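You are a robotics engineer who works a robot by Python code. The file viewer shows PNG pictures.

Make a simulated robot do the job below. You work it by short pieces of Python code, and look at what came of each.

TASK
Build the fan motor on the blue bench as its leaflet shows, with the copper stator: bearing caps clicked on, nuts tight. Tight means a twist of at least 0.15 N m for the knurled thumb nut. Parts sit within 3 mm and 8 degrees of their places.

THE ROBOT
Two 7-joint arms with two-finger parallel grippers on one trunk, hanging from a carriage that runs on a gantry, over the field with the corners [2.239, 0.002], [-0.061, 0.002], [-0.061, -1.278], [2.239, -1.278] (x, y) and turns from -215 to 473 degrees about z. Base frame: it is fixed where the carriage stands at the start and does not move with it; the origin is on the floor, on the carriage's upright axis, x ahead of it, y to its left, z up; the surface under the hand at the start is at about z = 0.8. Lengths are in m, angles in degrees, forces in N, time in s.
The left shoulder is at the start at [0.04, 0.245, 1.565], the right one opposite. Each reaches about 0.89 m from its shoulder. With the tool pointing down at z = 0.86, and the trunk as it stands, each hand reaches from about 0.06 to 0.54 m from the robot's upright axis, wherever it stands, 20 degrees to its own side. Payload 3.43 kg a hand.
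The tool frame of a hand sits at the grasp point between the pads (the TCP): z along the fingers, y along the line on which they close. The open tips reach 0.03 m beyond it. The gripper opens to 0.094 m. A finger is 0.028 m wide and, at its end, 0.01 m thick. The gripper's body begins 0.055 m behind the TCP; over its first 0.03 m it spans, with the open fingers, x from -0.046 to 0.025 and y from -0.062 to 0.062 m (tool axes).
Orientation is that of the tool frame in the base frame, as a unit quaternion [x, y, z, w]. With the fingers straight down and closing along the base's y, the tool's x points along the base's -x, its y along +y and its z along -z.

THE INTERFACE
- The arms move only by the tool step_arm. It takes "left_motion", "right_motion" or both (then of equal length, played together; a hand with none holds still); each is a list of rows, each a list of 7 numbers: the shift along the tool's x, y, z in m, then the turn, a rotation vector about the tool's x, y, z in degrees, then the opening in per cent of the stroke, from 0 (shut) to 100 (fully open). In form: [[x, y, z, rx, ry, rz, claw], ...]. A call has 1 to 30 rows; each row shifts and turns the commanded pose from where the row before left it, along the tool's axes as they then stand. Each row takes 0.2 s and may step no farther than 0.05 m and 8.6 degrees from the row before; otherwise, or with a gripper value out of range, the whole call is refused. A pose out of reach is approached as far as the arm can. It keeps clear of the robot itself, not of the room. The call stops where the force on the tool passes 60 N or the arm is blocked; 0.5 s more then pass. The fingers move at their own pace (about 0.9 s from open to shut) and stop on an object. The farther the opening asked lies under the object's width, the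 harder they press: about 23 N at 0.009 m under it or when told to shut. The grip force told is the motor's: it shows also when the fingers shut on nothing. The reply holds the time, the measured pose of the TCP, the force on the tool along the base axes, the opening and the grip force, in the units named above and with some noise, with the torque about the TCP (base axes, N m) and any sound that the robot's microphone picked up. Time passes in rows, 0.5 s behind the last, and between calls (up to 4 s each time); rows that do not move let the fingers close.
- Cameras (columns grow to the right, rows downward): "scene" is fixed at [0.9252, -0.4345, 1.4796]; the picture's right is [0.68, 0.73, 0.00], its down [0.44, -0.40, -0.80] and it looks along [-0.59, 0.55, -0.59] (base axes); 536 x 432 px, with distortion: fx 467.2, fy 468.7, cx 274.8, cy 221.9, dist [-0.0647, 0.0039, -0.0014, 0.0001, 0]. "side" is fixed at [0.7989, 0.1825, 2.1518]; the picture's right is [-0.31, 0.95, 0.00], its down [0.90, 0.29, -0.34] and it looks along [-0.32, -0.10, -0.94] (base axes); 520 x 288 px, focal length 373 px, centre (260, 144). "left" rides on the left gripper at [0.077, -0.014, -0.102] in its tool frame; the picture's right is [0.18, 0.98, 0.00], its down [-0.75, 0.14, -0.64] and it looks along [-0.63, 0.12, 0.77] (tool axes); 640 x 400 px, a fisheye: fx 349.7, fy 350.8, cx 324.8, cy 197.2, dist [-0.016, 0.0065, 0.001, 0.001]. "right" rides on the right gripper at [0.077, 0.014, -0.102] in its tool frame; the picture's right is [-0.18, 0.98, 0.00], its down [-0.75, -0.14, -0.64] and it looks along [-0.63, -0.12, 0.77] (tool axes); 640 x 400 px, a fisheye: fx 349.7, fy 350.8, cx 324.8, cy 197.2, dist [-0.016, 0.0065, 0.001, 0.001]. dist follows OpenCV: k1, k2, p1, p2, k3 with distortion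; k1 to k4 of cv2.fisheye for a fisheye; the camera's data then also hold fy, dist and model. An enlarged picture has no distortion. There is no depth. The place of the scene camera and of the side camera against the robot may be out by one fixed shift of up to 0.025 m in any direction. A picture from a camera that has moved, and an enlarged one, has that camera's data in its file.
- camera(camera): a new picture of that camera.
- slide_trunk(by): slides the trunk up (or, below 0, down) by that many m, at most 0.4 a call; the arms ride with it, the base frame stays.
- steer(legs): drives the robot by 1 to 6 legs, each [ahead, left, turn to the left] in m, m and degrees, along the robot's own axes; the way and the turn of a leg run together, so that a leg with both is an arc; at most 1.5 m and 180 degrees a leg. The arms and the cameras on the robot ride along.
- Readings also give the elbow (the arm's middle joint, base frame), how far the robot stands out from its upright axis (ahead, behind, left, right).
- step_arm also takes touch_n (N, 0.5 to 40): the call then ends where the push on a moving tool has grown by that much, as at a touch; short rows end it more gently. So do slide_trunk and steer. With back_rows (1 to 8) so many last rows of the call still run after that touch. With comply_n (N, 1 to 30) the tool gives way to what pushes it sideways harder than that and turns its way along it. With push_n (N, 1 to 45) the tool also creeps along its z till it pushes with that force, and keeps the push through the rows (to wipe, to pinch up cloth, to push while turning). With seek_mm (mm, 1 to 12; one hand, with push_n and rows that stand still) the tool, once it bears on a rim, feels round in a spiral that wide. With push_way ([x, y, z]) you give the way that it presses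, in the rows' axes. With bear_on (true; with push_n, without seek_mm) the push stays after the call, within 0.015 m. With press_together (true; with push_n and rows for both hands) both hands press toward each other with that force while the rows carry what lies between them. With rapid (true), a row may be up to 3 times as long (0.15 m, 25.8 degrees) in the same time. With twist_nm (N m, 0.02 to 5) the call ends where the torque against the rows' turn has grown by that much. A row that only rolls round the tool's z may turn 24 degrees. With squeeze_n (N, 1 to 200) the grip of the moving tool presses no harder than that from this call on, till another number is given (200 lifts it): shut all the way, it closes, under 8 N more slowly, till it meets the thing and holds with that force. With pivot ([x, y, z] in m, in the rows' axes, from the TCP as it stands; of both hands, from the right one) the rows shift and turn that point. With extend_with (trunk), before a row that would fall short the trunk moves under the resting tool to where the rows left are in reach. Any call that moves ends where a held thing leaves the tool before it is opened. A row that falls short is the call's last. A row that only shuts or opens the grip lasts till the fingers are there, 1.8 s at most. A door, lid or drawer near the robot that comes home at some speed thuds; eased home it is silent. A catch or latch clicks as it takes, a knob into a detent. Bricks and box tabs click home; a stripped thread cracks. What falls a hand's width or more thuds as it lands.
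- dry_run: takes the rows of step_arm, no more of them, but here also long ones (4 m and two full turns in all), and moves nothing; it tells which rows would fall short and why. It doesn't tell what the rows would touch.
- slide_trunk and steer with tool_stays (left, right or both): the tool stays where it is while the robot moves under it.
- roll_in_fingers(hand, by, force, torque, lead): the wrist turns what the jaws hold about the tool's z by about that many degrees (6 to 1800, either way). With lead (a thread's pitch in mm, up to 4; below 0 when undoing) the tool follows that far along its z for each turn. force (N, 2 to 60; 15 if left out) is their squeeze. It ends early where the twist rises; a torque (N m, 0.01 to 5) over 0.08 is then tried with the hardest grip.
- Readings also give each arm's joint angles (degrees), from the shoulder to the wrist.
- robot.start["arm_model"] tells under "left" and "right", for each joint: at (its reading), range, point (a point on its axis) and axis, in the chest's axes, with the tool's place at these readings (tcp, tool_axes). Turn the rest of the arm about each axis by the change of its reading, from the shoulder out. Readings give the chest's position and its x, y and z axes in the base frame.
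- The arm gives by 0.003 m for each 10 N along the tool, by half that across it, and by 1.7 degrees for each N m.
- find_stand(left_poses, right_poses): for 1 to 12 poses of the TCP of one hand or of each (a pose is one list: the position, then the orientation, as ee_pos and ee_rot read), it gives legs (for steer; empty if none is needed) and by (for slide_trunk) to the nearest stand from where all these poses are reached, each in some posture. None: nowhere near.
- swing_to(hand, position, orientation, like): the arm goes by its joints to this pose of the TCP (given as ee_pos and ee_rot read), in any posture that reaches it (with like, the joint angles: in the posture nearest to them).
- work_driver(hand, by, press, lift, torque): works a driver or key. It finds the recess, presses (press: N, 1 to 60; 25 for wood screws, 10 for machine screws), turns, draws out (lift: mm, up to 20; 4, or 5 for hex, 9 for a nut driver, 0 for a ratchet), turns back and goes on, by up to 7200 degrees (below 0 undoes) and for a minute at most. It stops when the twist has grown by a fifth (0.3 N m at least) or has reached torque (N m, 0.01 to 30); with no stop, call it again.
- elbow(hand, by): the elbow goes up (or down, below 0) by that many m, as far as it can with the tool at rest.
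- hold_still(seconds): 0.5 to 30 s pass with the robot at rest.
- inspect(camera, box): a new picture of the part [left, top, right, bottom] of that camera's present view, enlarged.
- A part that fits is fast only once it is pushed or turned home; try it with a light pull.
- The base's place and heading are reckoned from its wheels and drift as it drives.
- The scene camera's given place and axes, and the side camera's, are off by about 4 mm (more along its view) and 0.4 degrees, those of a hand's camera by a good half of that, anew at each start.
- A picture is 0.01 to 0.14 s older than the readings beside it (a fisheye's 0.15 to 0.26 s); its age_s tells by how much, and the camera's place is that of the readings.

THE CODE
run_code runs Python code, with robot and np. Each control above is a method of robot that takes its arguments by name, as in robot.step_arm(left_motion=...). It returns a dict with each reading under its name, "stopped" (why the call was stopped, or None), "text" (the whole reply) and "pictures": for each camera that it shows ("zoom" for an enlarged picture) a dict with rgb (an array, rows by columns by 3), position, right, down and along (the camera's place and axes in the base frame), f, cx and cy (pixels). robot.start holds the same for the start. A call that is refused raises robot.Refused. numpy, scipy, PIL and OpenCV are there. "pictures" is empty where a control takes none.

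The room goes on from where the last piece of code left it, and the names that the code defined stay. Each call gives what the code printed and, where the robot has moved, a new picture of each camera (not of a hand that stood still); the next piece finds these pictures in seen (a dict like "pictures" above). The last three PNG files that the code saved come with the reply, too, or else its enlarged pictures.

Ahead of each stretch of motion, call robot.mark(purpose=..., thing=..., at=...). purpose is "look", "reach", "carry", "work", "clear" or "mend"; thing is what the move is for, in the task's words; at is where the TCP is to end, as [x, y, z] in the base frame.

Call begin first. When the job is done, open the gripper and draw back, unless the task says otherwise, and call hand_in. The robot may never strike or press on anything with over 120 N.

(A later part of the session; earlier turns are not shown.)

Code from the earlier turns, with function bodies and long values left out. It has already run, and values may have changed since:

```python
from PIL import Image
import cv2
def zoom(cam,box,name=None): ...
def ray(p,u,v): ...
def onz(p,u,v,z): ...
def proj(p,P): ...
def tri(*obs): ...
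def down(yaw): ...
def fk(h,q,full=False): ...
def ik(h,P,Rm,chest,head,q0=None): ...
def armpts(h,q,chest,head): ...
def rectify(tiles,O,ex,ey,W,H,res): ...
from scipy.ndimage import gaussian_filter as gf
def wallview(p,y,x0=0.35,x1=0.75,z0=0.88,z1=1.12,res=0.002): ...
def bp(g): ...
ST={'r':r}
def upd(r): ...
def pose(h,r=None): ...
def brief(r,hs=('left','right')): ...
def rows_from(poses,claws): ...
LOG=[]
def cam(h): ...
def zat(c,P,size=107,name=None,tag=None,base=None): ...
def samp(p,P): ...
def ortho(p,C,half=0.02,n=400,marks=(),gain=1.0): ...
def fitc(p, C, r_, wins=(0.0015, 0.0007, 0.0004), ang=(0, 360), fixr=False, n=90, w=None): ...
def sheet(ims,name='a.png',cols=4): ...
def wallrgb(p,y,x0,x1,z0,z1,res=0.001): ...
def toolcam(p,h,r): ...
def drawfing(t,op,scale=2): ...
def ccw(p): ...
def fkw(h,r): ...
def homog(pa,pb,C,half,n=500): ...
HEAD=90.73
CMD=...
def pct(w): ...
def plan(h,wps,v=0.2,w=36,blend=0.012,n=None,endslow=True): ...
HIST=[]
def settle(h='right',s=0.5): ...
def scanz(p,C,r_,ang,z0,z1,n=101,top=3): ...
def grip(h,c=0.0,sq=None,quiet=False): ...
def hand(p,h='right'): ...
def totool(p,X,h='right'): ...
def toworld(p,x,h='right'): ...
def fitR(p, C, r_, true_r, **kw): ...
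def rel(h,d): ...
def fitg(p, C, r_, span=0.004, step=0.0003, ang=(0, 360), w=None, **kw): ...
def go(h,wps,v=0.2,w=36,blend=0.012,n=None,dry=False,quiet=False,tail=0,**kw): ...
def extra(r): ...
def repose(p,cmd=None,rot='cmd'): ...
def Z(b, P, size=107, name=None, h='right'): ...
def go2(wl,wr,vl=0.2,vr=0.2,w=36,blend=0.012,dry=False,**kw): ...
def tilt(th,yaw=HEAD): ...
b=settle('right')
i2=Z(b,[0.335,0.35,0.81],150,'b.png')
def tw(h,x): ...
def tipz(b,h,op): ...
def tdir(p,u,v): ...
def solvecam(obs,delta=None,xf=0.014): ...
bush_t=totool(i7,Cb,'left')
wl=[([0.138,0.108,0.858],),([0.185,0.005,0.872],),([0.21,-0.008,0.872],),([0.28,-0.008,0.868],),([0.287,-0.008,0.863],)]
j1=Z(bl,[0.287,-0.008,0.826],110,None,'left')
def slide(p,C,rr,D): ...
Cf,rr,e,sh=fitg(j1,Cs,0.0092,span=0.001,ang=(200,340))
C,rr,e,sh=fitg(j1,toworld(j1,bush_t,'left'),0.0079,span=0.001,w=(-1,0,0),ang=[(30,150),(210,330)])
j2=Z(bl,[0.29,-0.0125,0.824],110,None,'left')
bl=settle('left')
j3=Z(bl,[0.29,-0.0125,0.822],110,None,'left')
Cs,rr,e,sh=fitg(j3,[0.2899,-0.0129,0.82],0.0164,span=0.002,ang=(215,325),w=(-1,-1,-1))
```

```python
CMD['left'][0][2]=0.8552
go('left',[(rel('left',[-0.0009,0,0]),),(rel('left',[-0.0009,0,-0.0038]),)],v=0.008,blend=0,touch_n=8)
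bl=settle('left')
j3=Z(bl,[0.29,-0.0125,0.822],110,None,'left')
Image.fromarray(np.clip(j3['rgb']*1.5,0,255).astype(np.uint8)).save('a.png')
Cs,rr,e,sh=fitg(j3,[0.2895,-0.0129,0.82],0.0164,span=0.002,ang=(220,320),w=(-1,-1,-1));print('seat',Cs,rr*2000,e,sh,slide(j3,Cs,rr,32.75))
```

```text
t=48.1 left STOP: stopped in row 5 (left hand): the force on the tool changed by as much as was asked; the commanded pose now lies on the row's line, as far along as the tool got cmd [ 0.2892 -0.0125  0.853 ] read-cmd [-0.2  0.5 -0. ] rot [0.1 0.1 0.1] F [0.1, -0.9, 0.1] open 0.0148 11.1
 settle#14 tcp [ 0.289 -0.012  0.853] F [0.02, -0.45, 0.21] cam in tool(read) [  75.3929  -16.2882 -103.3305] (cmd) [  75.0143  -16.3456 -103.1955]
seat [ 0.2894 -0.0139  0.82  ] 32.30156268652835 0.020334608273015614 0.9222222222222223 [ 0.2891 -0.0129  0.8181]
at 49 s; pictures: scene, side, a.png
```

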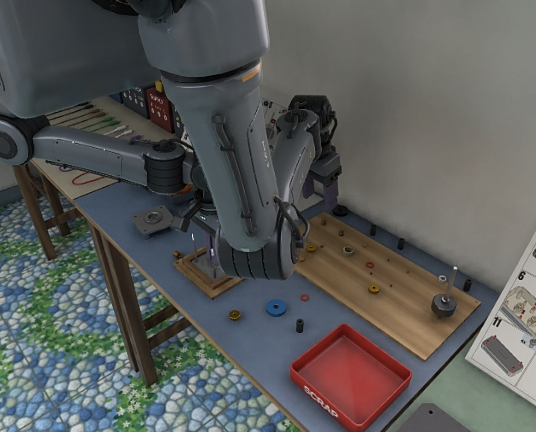

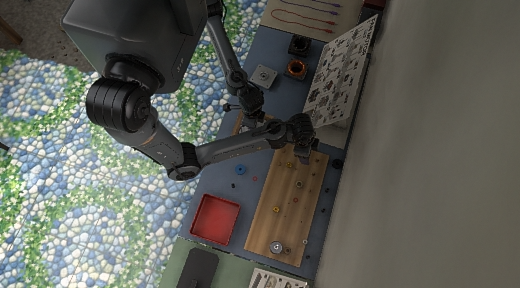

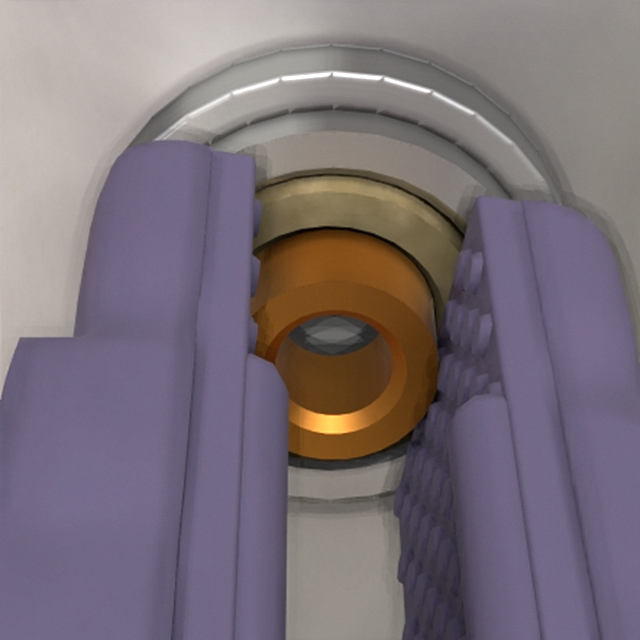

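```python
j4=Z(bl,[0.2892,-0.0125,0.822],80,None,'left')
Cs=slide(j3,Cs,rr,32.75)
Cf=fitg(j4,Cs+[0,0,0.0003],0.0092,span=0.0006,step=0.0002,ang=(215,325),w=(1,1,0));print('felt chamfer',Cf)
Co=fitg(j4,Cs+[0,0,0.0003],0.01193,span=0.0006,step=0.0002,ang=(215,325),w=(-1,-1,0));print('felt outer',Co)
C,rr,e,sh=fitg(j4,toworld(j4,bush_t,'left'),0.0079,span=0.001,ang=[(50,150),(215,325)]);print('bush',C,rr*2000,e,sh,slide(j4,C,rr,15.86),totool(j4,C,'left')*1000)
print(fitg(j4,C,0.0053,span=0.0005,ang=(0,360)))
im=np.clip(cv2.resize(j4['rgb'],None,fx=2,fy=2,interpolation=cv2.INTER_CUBIC)*1.6,0,255).astype(np.uint8)
def drawc(im,p,C,r_,col,s=2):
    a=np.radians(np.arange(0,360,4));uv=proj(p,np.array(C)+r_*np.stack([np.cos(a),np.sin(a),0*a],1))*s+0.5*(s-1)
    for u,v in uv: cv2.circle(im,(int(round(u)),int(round(v))),1,col,-1)
drawc(im,j4,C,0.00793,(0,255,0));drawc(im,j4,C-[0,0,0.0108],0.00793,(0,255,255));drawc(im,j4,Cf[0],Cf[1],(255,0,255));drawc(im,j4,Cs,0.0135,(255,255,255))
Image.fromarray(im).save('a.png')
```

```text
felt chamfer (array([ 0.2896, -0.0134,  0.8184]), np.float64(0.009363501578394334), 0.07318487565546004, 0.6222222222222222)
felt outer (array([ 0.2889, -0.0118,  0.8184]), np.float64(0.012374985434077869), 0.015505569717967974, 0.8555555555555555)
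bush [ 0.289  -0.0127  0.828 ] 15.806139219177131 0.0190394009972044 0.8732394366197183 [ 0.2889 -0.0124  0.8275] [ 0.1651  0.2444 25.0267]
(array([ 0.2887, -0.0125,  0.828 ]), np.float64(0.005229505801273038), 0.07188218969261545, 0.7)
at 49 s; pictures: a.png
```

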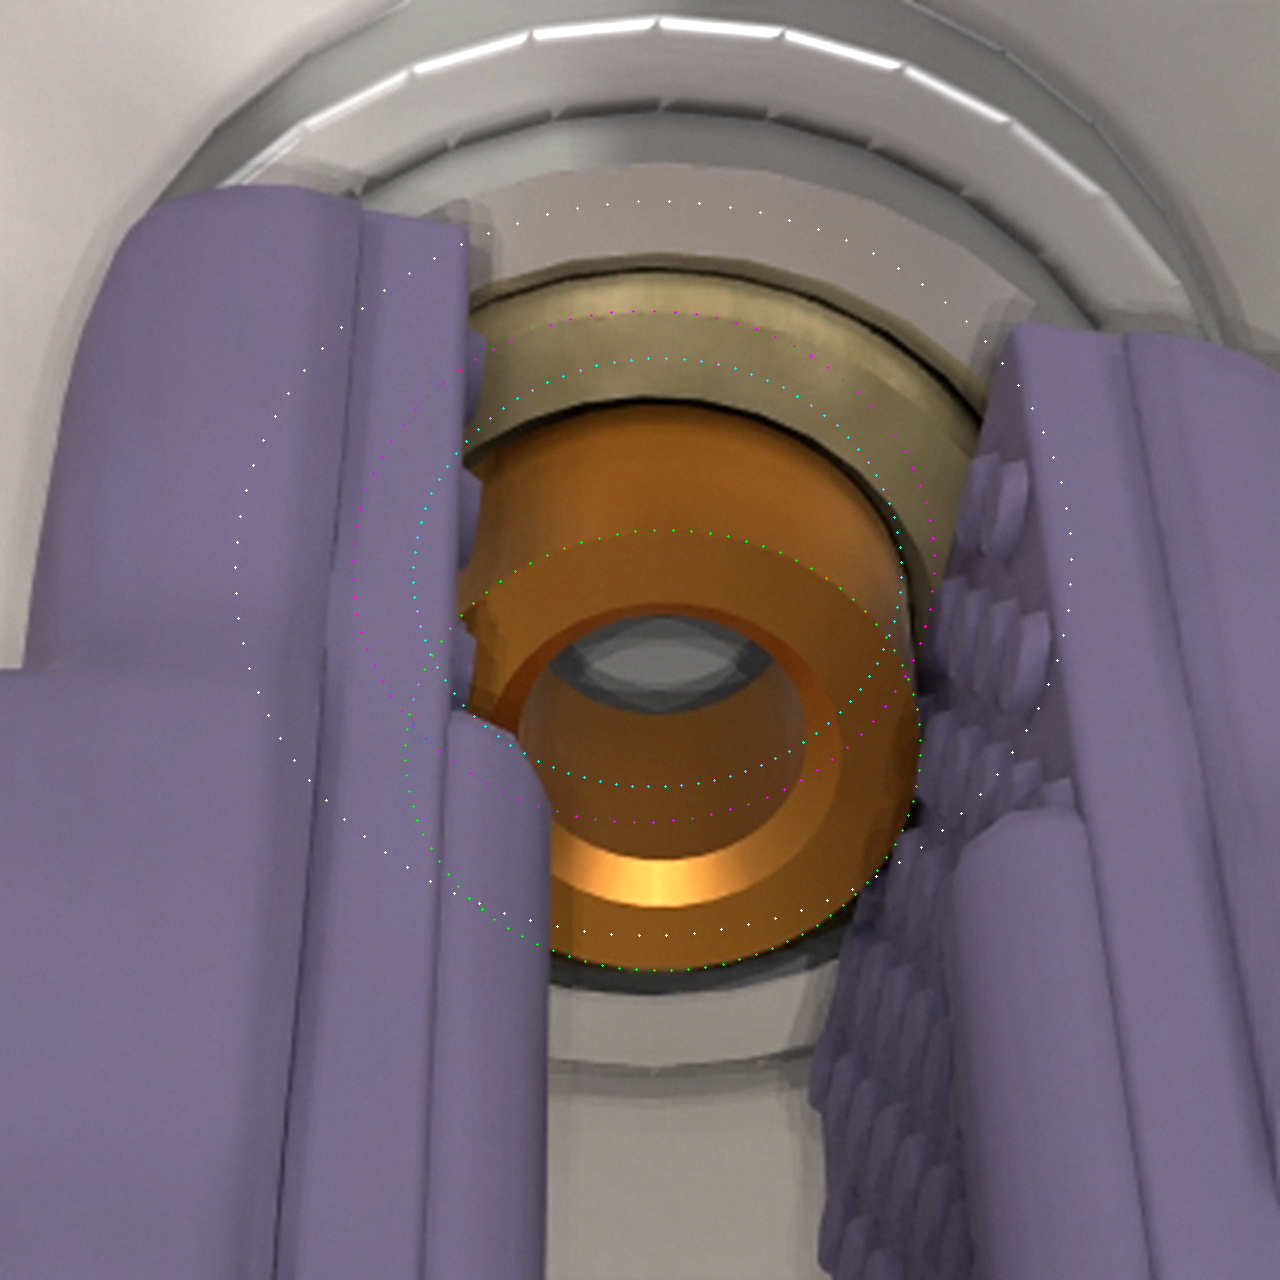

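```python
def show(p,circs=(),name='a.png',s=2,gain=1.5):
    im=np.clip(cv2.resize(p['rgb'],None,fx=s,fy=s,interpolation=cv2.INTER_CUBIC)*gain,0,255).astype(np.uint8)
    cols=[(0,255,0),(0,255,255),(255,0,255),(255,255,255),(255,255,0),(255,80,80)]
    for k,(C,r_) in enumerate(circs): drawc(im,p,C,r_,cols[k%6],s)
    if name: Image.fromarray(im).save(name)
    return im
Cs,rr,e,sh=fitg(j4,[0.2891,-0.011,0.8181],0.01343,span=0.001,step=0.0002,ang=[(225,320),(85,125)],w=(1,1,1));print(Cs,rr*2000,e,sh);Cs=slide(j4,Cs,rr,26.85);print(Cs)
Cf=fitg(j4,Cs+[0,0,0.0005],0.0092,span=0.0006,step=0.0002,ang=(225,320),w=(1,1,1),fixr=True);print('felt chamfer',Cf)
show(j4,[(Cs,0.01343),(Cs,0.01638),(Cf[0],0.0092),(C,0.00793)],s=1.5)
```

```text
[ 0.2887 -0.0113  0.8181] 26.80985874013398 0.057081626399397255 0.8260869565217391
[ 0.2887 -0.0111  0.8179]
felt chamfer (array([ 0.2888, -0.0107,  0.8184]), 0.0092, 0.027932156056874498, 1.0)
at 49 s; pictures: a.png
```

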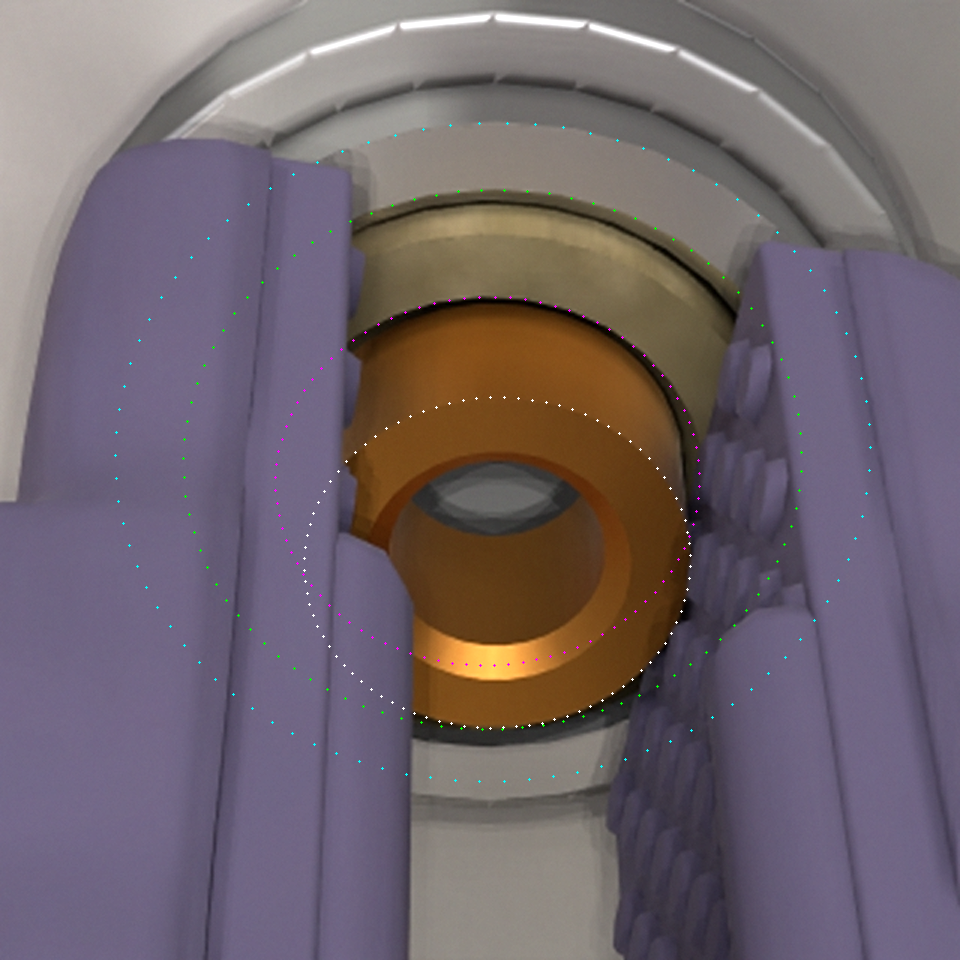

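```python
def circ_px(p,uvs,z):
    E=np.array([onz(p,u,v,z) for u,v in uvs])[:,:2]
    A_=np.c_[2*E,np.ones(len(E))];x=np.linalg.lstsq(A_,(E**2).sum(1),rcond=None)[0]
    return np.array([x[0],x[1],z]),np.sqrt(x[2]+x[0]**2+x[1]**2)
C0,r0=circ_px(j4,np.array([(470,292),(660,254),(850,294),(975,392),(560,988),(660,992),(780,980)])/2,0.8181);print(C0,r0*2000)
Cs,rr,e,sh=fitc(j4,C0,r0,wins=(0.0003,0.0002),ang=[(225,320),(85,125)],w=(1,1,1));print(Cs,rr*2000,e,sh);Cs=slide(j4,Cs,rr,26.85);print('seat',Cs)
C0,r0=circ_px(j4,np.array([(490,186),(660,163),(850,200),(1020,300),(560,1063),(660,1069),(780,1060)])/2,0.8181);print(C0,r0*2000,slide(j4,C0,r0,32.75))
Cf=fitg(j4,Cs+[0,0,0.0005],0.0092,span=0.0008,step=0.0002,ang=(225,320),w=(1,1,1),fixr=True);print('felt chamfer',Cf,'bush',C)
show(j4,[(Cs,0.01343),(Cs,0.01638),(Cf[0],0.0092),(C,0.00793)],s=1.5);
```

```text
[ 0.2888 -0.0107  0.8181] 27.721233638666597
[ 0.2886 -0.0108  0.8181] 27.769872570831456 0.021386223347016203 0.9130434782608695
seat [ 0.2892 -0.0134  0.8226]
[ 0.2888 -0.0106  0.8181] 33.932929280752234 [ 0.2895 -0.0133  0.8228]
felt chamfer (array([ 0.2894, -0.0131,  0.8231]), 0.0092, 0.014417856211239137, 1.0) bush [ 0.289  -0.0127  0.828 ]
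at 49 s; pictures: a.png
```

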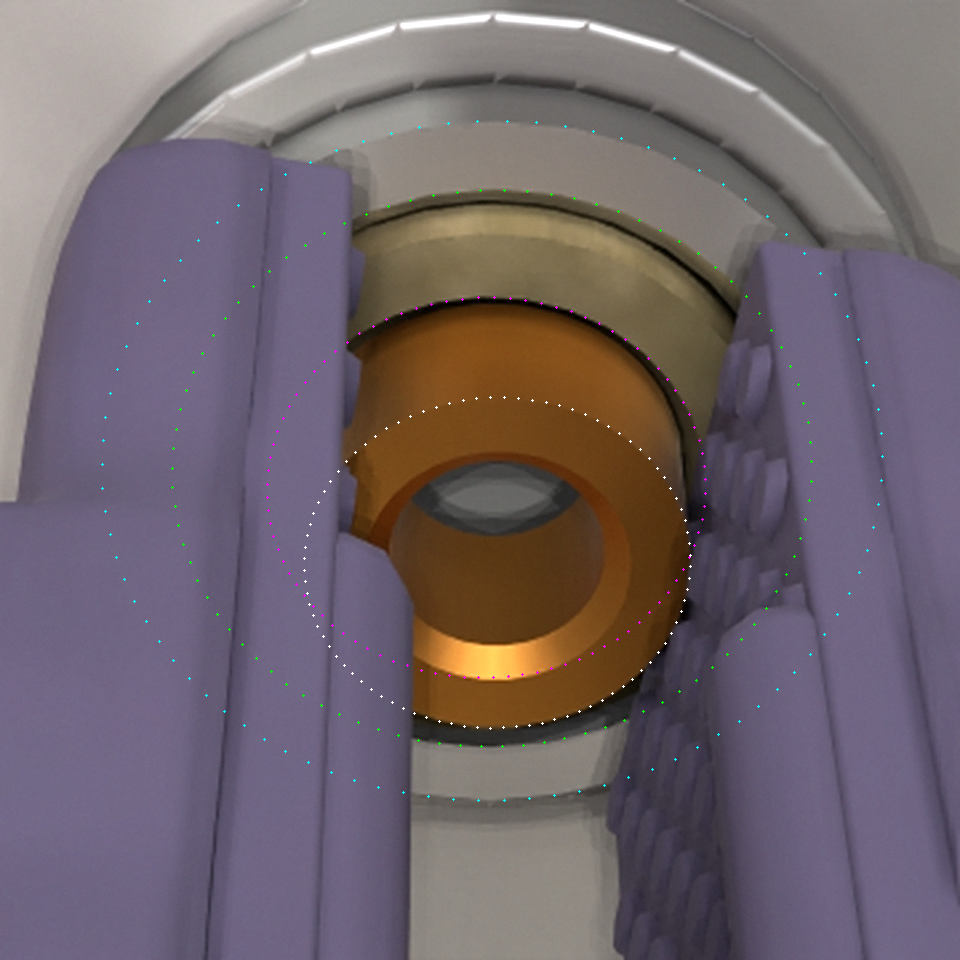

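```python
robot.mark(purpose='clear',thing='first bronze bush',at=list(rel('left',[0,0,0.04])))
go('left',[(rel('left',[0,0,0.0006]),None,pct(0.026))],n=1,quiet=True)
go('left',[(rel('left',[0,0,0.04]),None,pct(0.04))],v=0.12)
bl=settle('left')
j5=Z(bl,[0.2895,-0.013,0.8226],90,None,'left')
Cs,rr,e,sh=fitg(j5,[0.2895,-0.0133,0.8226],0.01343,span=0.002,w=(1,1,1));Cs=slide(j5,Cs,rr,26.85);print('seat',Cs,e,sh)
Cb,rr,e,sh=fitg(j5,Cs+[0,0,0.001],0.0052,span=0.001);print('bush chamfer',Cb,rr*2000,e,sh)
Cb,rr,e,sh=fitg(j5,Cs+[0,0,0.001],0.0079,span=0.001);print('bush',Cb,rr*2000,e,sh)
show(j5,[(Cs,0.01343),(Cb,rr)],s=1.5);
j6=Z(bl,[0.2,-0.058,0.808],90,None,'left');j7=Z(bl,[0.257,-0.045,0.88],170,None,'left');j8=Z(bl,[0.324,-0.045,0.88],170,None,'left')
```

```text
t=51.0 left   cmd [ 0.2892 -0.0125  0.8936] read-cmd [0.4 0.3 1.9] rot [0.2 0.2 0.1] F [0.0, 0.2, -0.6] open 0.0426 0.1
 settle#15 tcp [ 0.2896 -0.0122  0.8955] F [0.27, -0.02, 0.21] cam in tool(read) [  75.2126  -13.6455 -102.6534] (cmd) [  75.1901  -14.4432 -104.2955]
seat [ 0.2894 -0.013   0.822 ] 0.023184328851744325 0.9666666666666667
bush chamfer [ 0.2895 -0.014   0.823 ] 10.725796499412422 0.014024292777666328 0.9777777777777777
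bush [ 0.2895 -0.014   0.823 ] 15.534537972654217 0.014636733076506345 0.9777777777777777
at 52 s; pictures: scene, left, side, a.png
```

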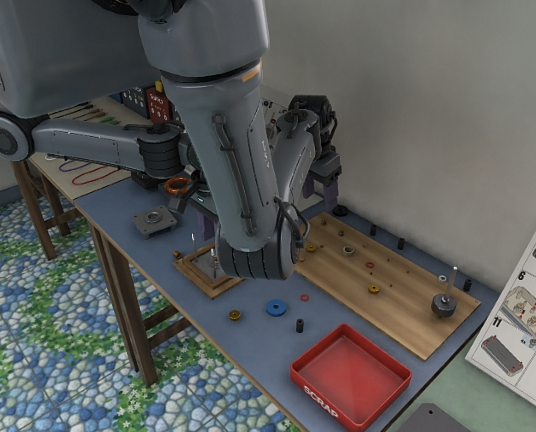

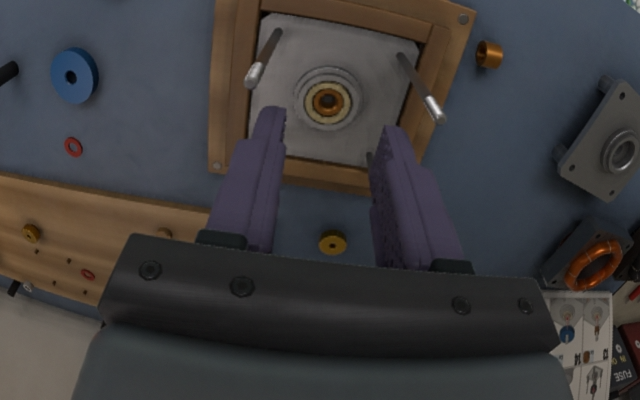

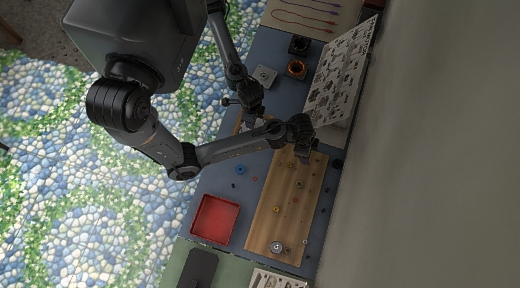

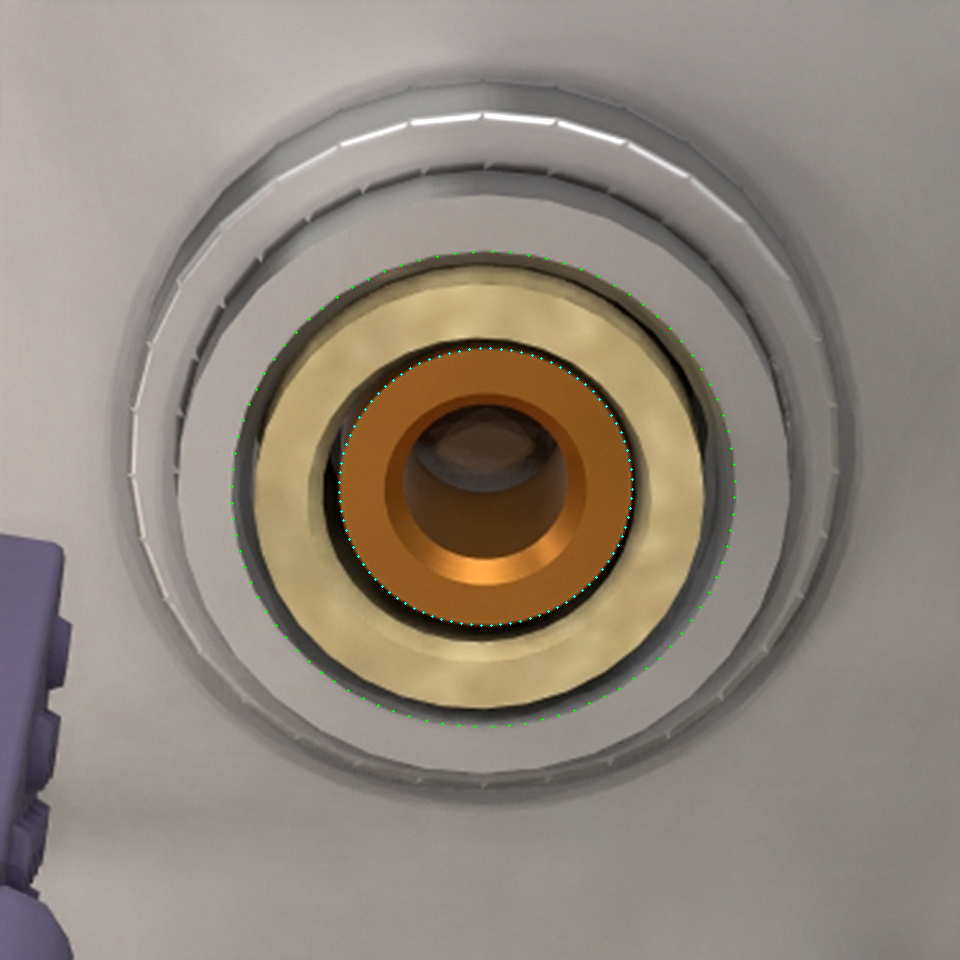

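```python
k2=Z(b,[0.33,0.338,0.808],80)
C0,r0=circ_px(i2,[(222,262),(250,302),(300,314),(345,305),(232,228),(290,192),(335,186)],0.808);print(C0,r0*2000)
C,rr,e,sh=fitc(k2,C0,r0,wins=(0.0008,0.0004),ang=(-60,130));print(C,rr*2000,e,sh)
print(scanz(k2,C,rr,(270,340),0.79,0.806))
print('edge',onz(i2,20,343,0.799),onz(i2,230,313,0.799))
print('board edge',onz(i2,10,172,0.807),onz(i2,330,124,0.807))
show(k2,[(C,rr)],s=1.5,gain=3);
print('leaflet right edge');
for uv in [(505,5),(535,120),(553,200),(570,320)]:
    o,d=ray(repose({**b,'cam':'right','hist':7}),*uv)
    n_=np.array([0.04,np.cos(np.radians(25)),-np.sin(np.radians(25))]);t=((np.array([0.264,0.152,0.803])-o)@n_)/(d@n_);print(o+d*t)
```

```text
[0.3323 0.3286 0.808 ] 37.84345198551974
[0.3326 0.329  0.808 ] 37.815789432601996 0.04174023230610162 0.9444444444444444
[(np.float64(0.8001), 11.2), (np.float64(0.7983), 1.6), (np.float64(0.7906), 0.7)]
edge [0.4003 0.3539 0.799 ] [0.3509 0.3538 0.799 ]
board edge [0.3897 0.2946 0.807 ] [0.3271 0.295  0.807 ]
leaflet right edge
[0.2649 0.1777 0.8582]
[0.2738 0.2043 0.9161]
[0.2753 0.2185 0.9467]
[0.275  0.2386 0.9898]
at 52 s; pictures: a.png
```

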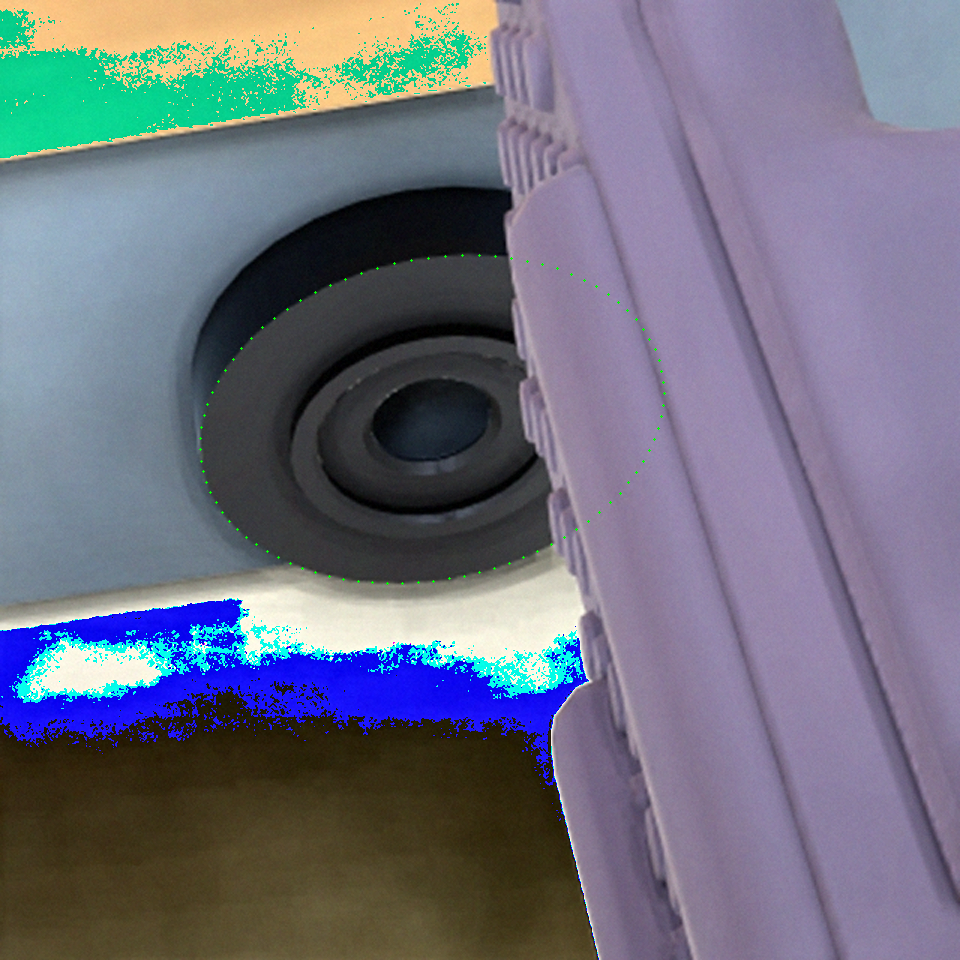

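```python
def avgZ(b,P,size,h='right',n=8):
    ps=[Z(b,P,size,None,h) for i in range(n)];del LOG[-n:]
    q=dict(ps[0]);q['rgb']=np.mean([p['rgb'].astype(np.float32) for p in ps],0);q.pop('_f',None);return q
def avgF(c,box,n=8):
    ps=[zoom(c,box) for i in range(n)]
    q=dict(ps[0]);q['rgb']=np.mean([p['rgb'].astype(np.float32) for p in ps],0);return q
wR1=avgZ(b,[0.38,0.36,0.83],130);wR1b=avgZ(b,[0.58,0.36,0.86],180)
wS=avgF('scene',[345,120,495,270]);wD=avgF('side',[310,130,420,260])
def wv(p,y,x0,x1,z0,z1,res=0.001):
    X,Z_=np.meshgrid(np.arange(x0,x1,res),np.arange(z1,z0,-res))
    return samp(p,np.stack([X,np.full_like(X,y),Z_],-1)).mean(-1)
def hp(g,s1=2,s2=14):
    m=(~np.isnan(g))&(g>60);l=np.where(m,np.log(np.nan_to_num(g)+1),0);m=m.astype(float)
    return (gf(l,s1)/np.maximum(gf(m,s1),1e-3)-gf(l,s2)/np.maximum(gf(m,s2),1e-3))*m
ims=[np.clip(128+hp(wv(p,0.37,0.3,0.75,0.79,1.0))*4000,0,255).astype(np.uint8) for p in (wR1,wR1b,wS,wD)]
sheet([cv2.resize(i,None,fx=1.6,fy=1.6) for i in ims],cols=2)
```

```text
at 52 s; pictures: a.png
```

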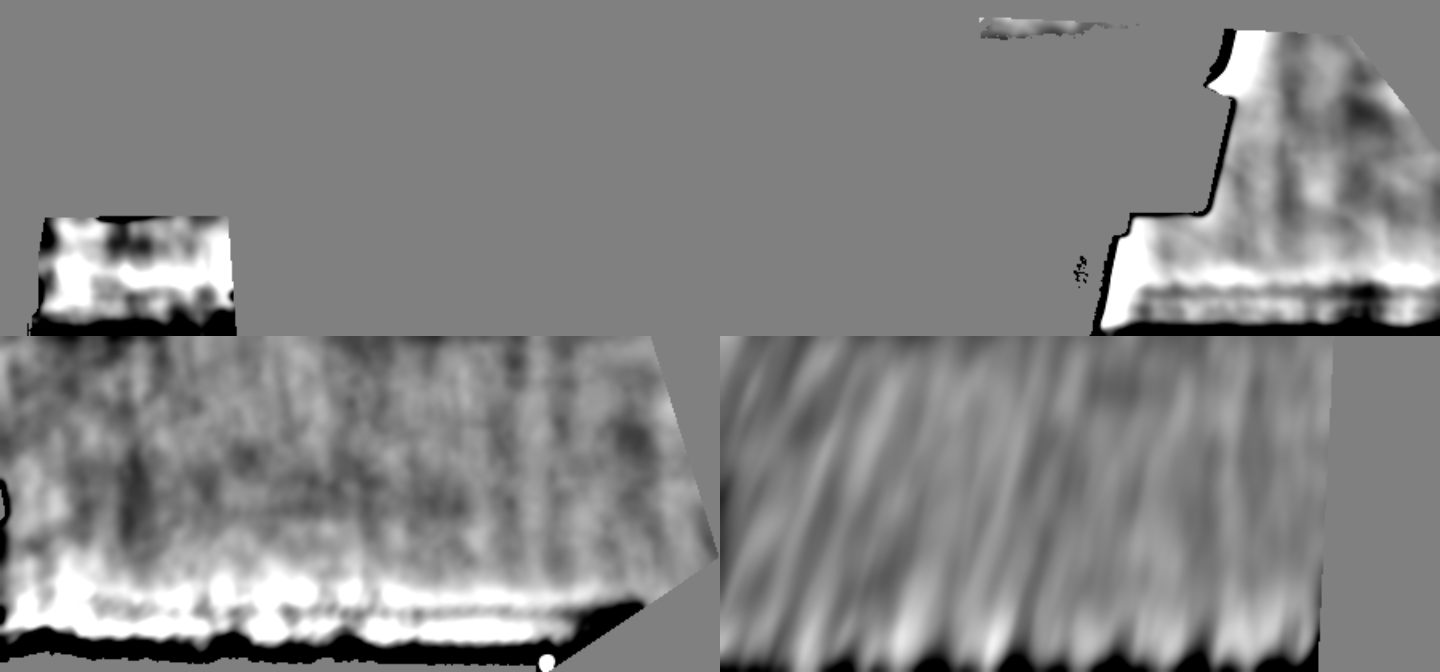

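```python
def show(p,circs=(),name='a.png',s=1.5,gain=1.5):
    im=np.clip(cv2.resize(p['rgb'].astype(np.float32),None,fx=s,fy=s,interpolation=cv2.INTER_CUBIC)*gain,0,255).astype(np.uint8)
    cols=[(0,255,0),(0,255,255),(255,0,255),(255,255,255),(255,255,0),(255,80,80)]
    for k,(C,r_) in enumerate(circs): drawc(im,p,C,r_,cols[k%6],s)
    if name: Image.fromarray(im).save(name)
    return im
Rcap=tilt(18,98)
def tcp_for(C,R_,d,zlow):
    xh=R_.apply([1,0,0]);xh[2]=0;xh/=np.linalg.norm(xh)
    Lc=np.array([C[0],C[1],zlow])+xh*d
    return Lc-R_.apply([0.014,0,0.03])
Tc=tcp_for([0.3324,0.333],Rcap,0.011,0.800);print(Tc)
pre=Tc+np.array([0.003,-0.016,0.032])
wl=[([0.289,-0.0125,0.935],),([0.22,0.0,0.945],),([0.075,0.03,0.94],None,100)]
wr=[([0.352,0.27,0.90],tilt(17,96)),(pre,Rcap,pct(0.052))]
go2(wl,wr,dry=True)
robot.mark(purpose='reach',thing='black bearing cap (the left hand makes room)',at=list(pre))
go2(wl,wr,vr=0.1)
b=settle('right')
k3=Z(b,[0.3324,0.333,0.805],110)
C,rr,e,sh=fitg(k3,[0.3324,0.332,0.805],0.0193,span=0.005,ang=(20,160));print(C,rr*2000,e,sh)
show(k3,[(C,rr)],gain=2.5);
```

```text
[0.3334 0.3261 0.8329]
9 every row is in reach
t=53.9 left cmd [0.075 0.03  0.94 ] read-cmd [0.9 1.2 2.7] rot [ 0.1  0.1 -0.1] F [0.3, 0.0, -0.6] open 0.0919 q [-25.9, 6.7, -8.1, 123.8, 18.8, -97.5, -8.4]
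t=53.9 right cmd [0.3364 0.3101 0.8649] read-cmd [-0.4  2.   3.5] rot [ 0.3 -0.1 -0.1] F [-1.1, -0.1, 0.6] open 0.053 q [21.8, -4.8, -31.7, 60.4, 0.8, -65.0, 24.3]
 settle#16 tcp [0.3361 0.312  0.8683] F [-0.37, 0.48, 0.2] cam in tool(read) [  76.6565   15.8779 -102.0982] (cmd) [  74.241    16.1414 -104.3932]
[0.3321 0.3311 0.805 ] 38.67008035233313 0.05287995893605603 0.8222222222222222
at 54 s; pictures: scene, right, left, side, a.png
```

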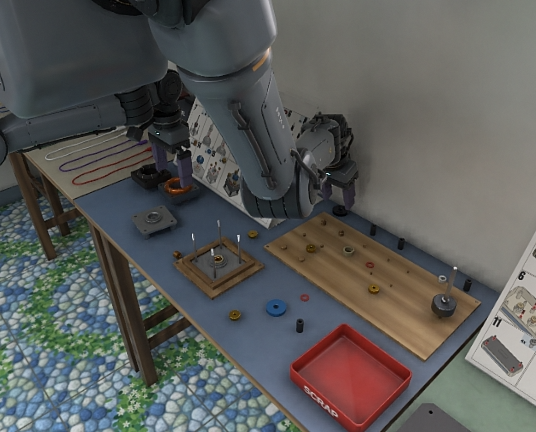

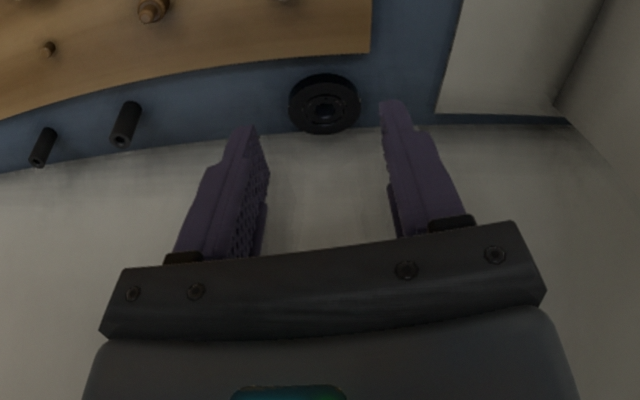

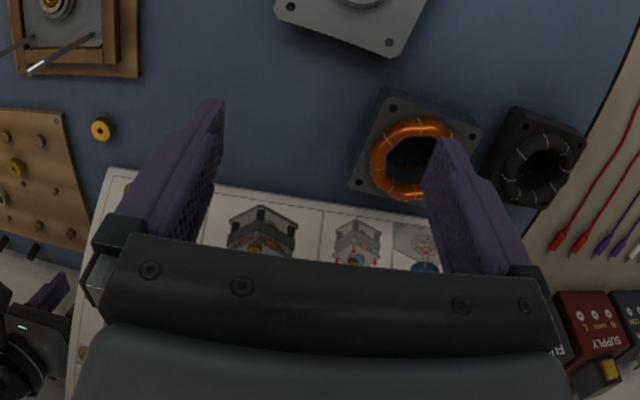

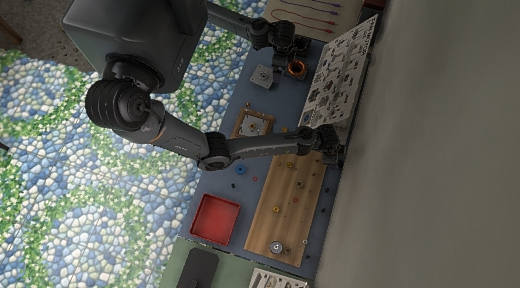

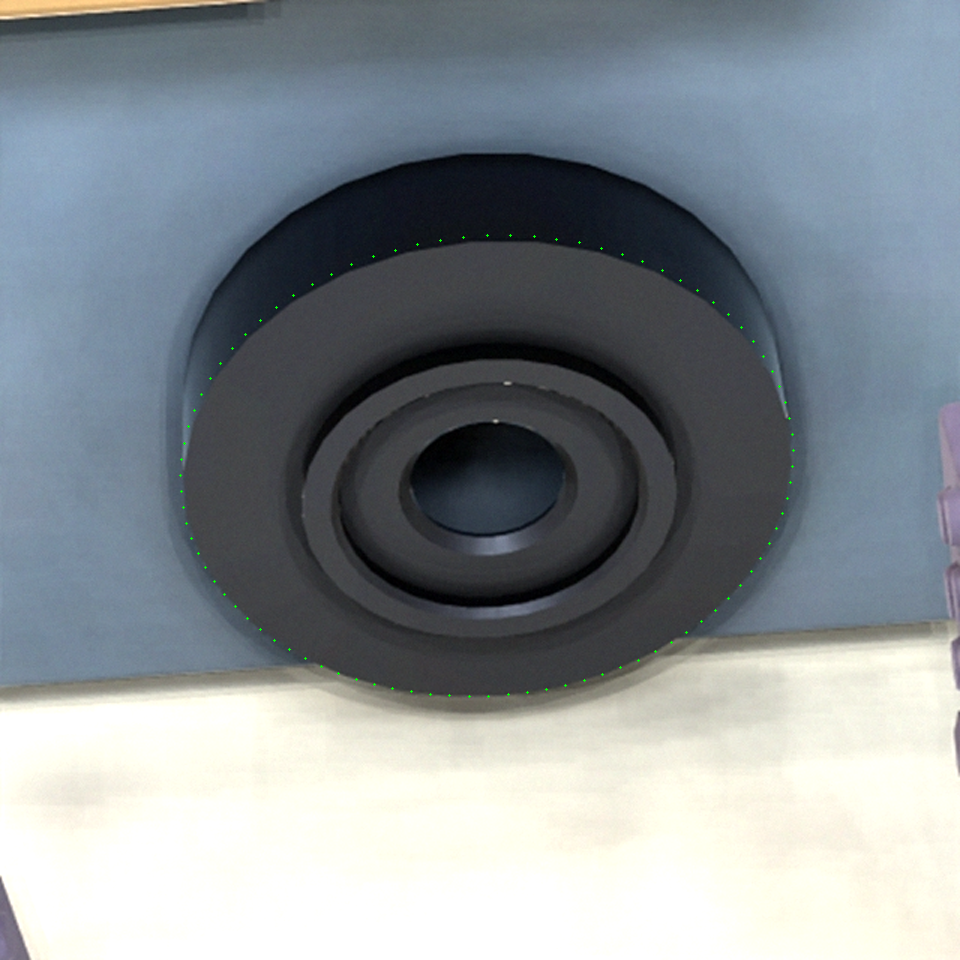

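```python
C,rr,e,sh=fitc(k3,C+[0,0.0002,0],0.0192,wins=(0.0006,0.0003));print(C,rr*2000,e,sh)
Cc=slide(k3,C,rr,38.7);print(Cc,scanz(k3,Cc,0.01935,(240,320),0.79,0.802),'edge',onz(k3,100,453,Cc[2]-0.008),onz(k3,560,417,Cc[2]-0.008))
k4=Z(b,[0.44,0.325,0.81],90);k5=Z(b,[0.52,0.33,0.81],90)
Tc=tcp_for(Cc,Rcap,0.011,Cc[2]-0.008+0.0008);print(Tc)
robot.mark(purpose='reach',thing='black bearing cap',at=list(Tc))
go('right',[(Tc+[0,-0.001,0.012],None,pct(0.05)),],v=0.08)
go('right',[(Tc,None,pct(0.048)),],v=0.025,touch_n=4)
b=settle('right')
k6=Z(b,Cc,130)
C,rr,e,sh=fitg(k6,Cc,0.0193,span=0.002,ang=[(50,150),(235,325)]);print(C,rr*2000,e,sh);Cc2=slide(k6,C,rr,38.7);print(Cc2,totool(k6,Cc2)*1000)
show(k6,[(C,rr)],gain=2.5);
```

```text
[0.3321 0.3313 0.805 ] 38.32666241817173 0.04898510192153163 0.8333333333333334
[0.3321 0.3325 0.8037] [(np.float64(0.7958), 15.1), (np.float64(0.7943), 1.4), (np.float64(0.7966), 1.0)] edge [0.3571 0.3565 0.7957] [0.3069 0.3557 0.7957]
[0.3331 0.3256 0.8294]
t=55.7 right   cmd [0.3331 0.3246 0.8414] read-cmd [-0.5  1.4  2.5] rot [ 0.2 -0.2 -0.2] F [0.1, -0.1, -1.0] open 0.0496 0.0
t=57.5 right   cmd [0.3331 0.3256 0.8294] read-cmd [-0.7  2.4  2.6] rot [ 0.3 -0.1 -0.2] F [0.0, 0.7, 1.9] open 0.0479 0.1
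 settle#17 tcp [0.3324 0.328  0.832 ] F [-0.57, 0.13, 2.12] cam in tool(read) [  78.5058   13.8329 -104.4911] (cmd) [  75.7922   14.7003 -105.8412]
[0.3319 0.332  0.8037] 38.48510642087649 0.04468597823125732 0.859375
[0.3319 0.3327 0.8031] [ 1.3159  0.1682 27.1322]
at 58 s; pictures: scene, right, side, a.png
```

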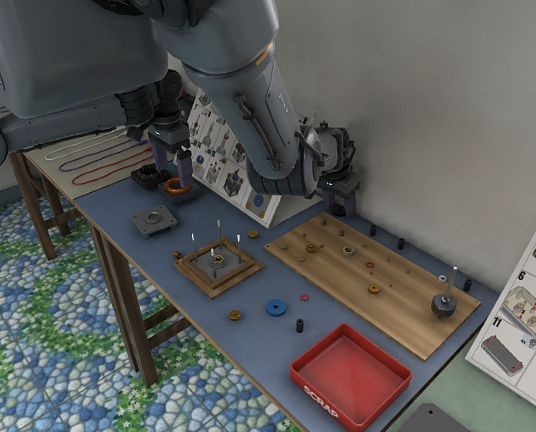

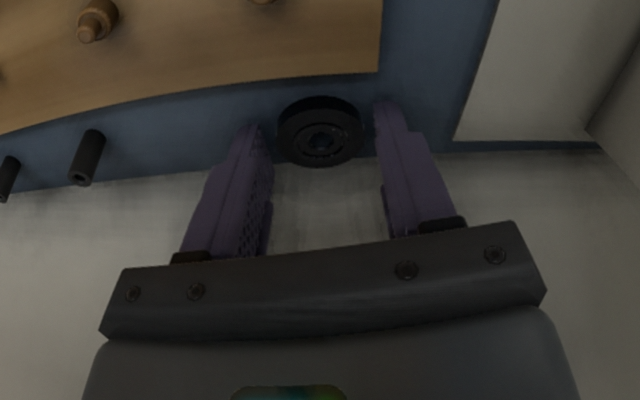

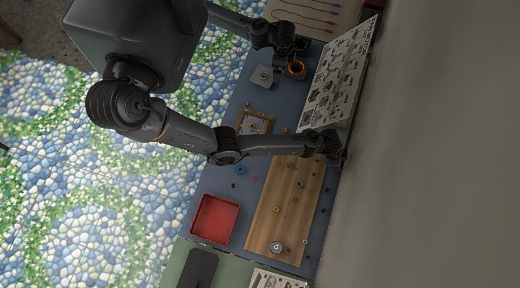

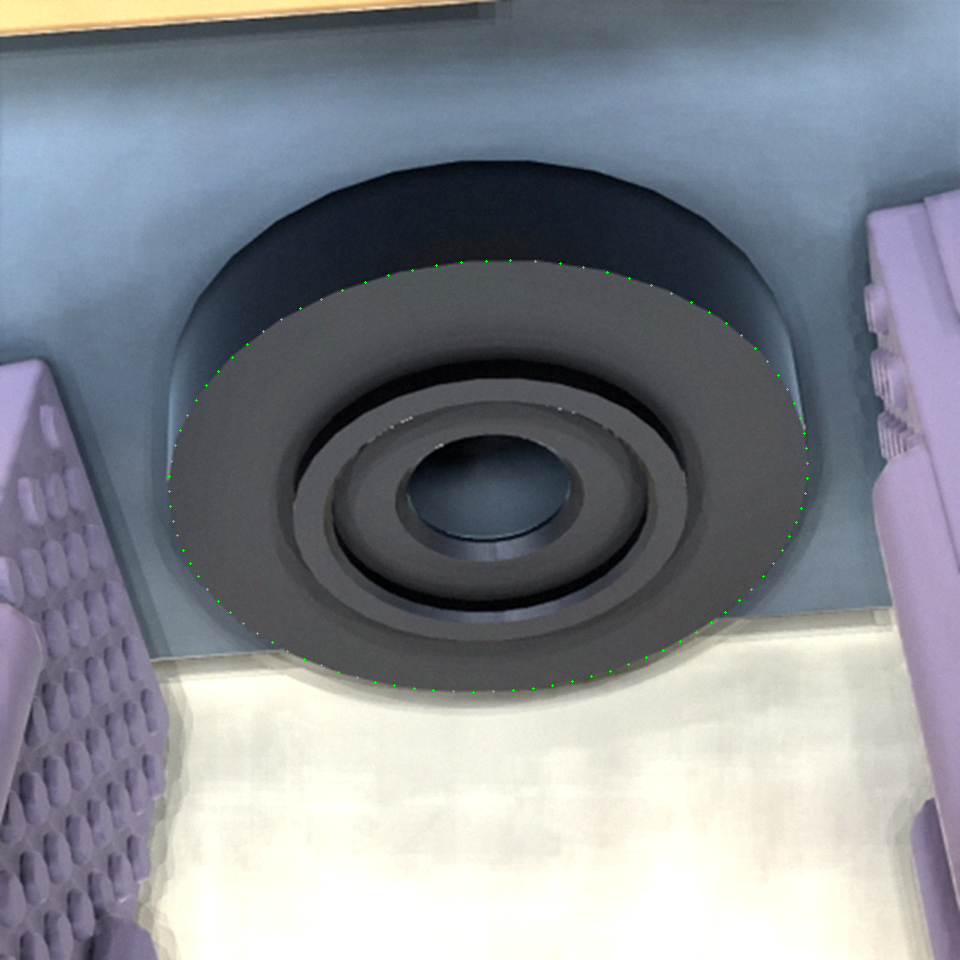

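```python
go('right',[(rel('right',[0,0,0.0012]),None,pct(0.044))],n=1,quiet=True)
grip('right',0,15,quiet=True)
b=settle('right');print(ST['r']['right_opening'],ST['r']['right_grasp_force'])
k7=Z(b,Cc,130)
C,rr,e,sh=fitg(k7,Cc,0.0193,span=0.002,ang=[(60,140),(245,315)]);print(C,rr*2000,e,sh);Cc2=slide(k7,C,rr,38.7);cap_t=totool(k7,Cc2);print(Cc2,cap_t*1000)
show(k7,[(C,rr)],gain=2.5);
Rc2=tilt(18,HEAD)
spot=np.array([0.405,0.055,0.807])
Tp=spot-Rc2.apply(cap_t)
robot.mark(purpose='carry',thing='black bearing cap, away from the wall to a free spot by the jig',at=list(Tp))
p0=CMD['right'][0]
go('right',[(p0+[0.002,-0.006,0.025],),(p0+[0.02,-0.05,0.055],),(Tp+[-0.005,0.04,0.055],Rc2),(Tp+[0,0,0.025],),(Tp+[0,0,0.005],)],v=0.17,blend=0.008)
b=settle('right')
k8=Z(b,toworld({**repose({**b,'cam':'right','hist':len(HIST)-1})},cap_t),130)
C,rr,e,sh=fitg(k8,toworld(k8,cap_t),0.0193,span=0.001,ang=[(60,130),(240,310)]);print(C,rr*2000,e,sh,totool(k8,slide(k8,C,rr,38.7))*1000)
show(k8,[(C,rr)],'b.png',gain=2);
```

```text
settle#18 tcp [0.3325 0.3279 0.832 ] F [-0.02, -0.17, -0.22] cam in tool(read) [  78.6447   13.9696 -104.3684] (cmd) [  76.2704   14.6152 -104.7348]
0.0381 13.7
[0.3321 0.3336 0.8037] 38.909590064332974 0.05698238247143009 0.803921568627451
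[0.3321 0.333  0.8042] [ 1.0971 -0.082  27.3159]
t=63.2 right   cmd [0.405  0.0476 0.8383] read-cmd [-1.  -0.5 -0.8] rot [0.6 0.1 0.3] F [0.1, -0.4, 0.0] open 0.0381 13.2
 settle#19 tcp [0.4044 0.0472 0.837 ] F [-0.18, -0.26, 0.2] cam in tool(read) [  77.0124   15.0841 -102.7989] (cmd) [  79.027    14.9681 -100.838 ]
[0.4049 0.0551 0.812 ] 38.70402875976804 0.03644643369960475 0.9583333333333334 [ 1.0071  0.0111 27.3343]
at 64 s; pictures: scene, right, side, a.png, b.png
```

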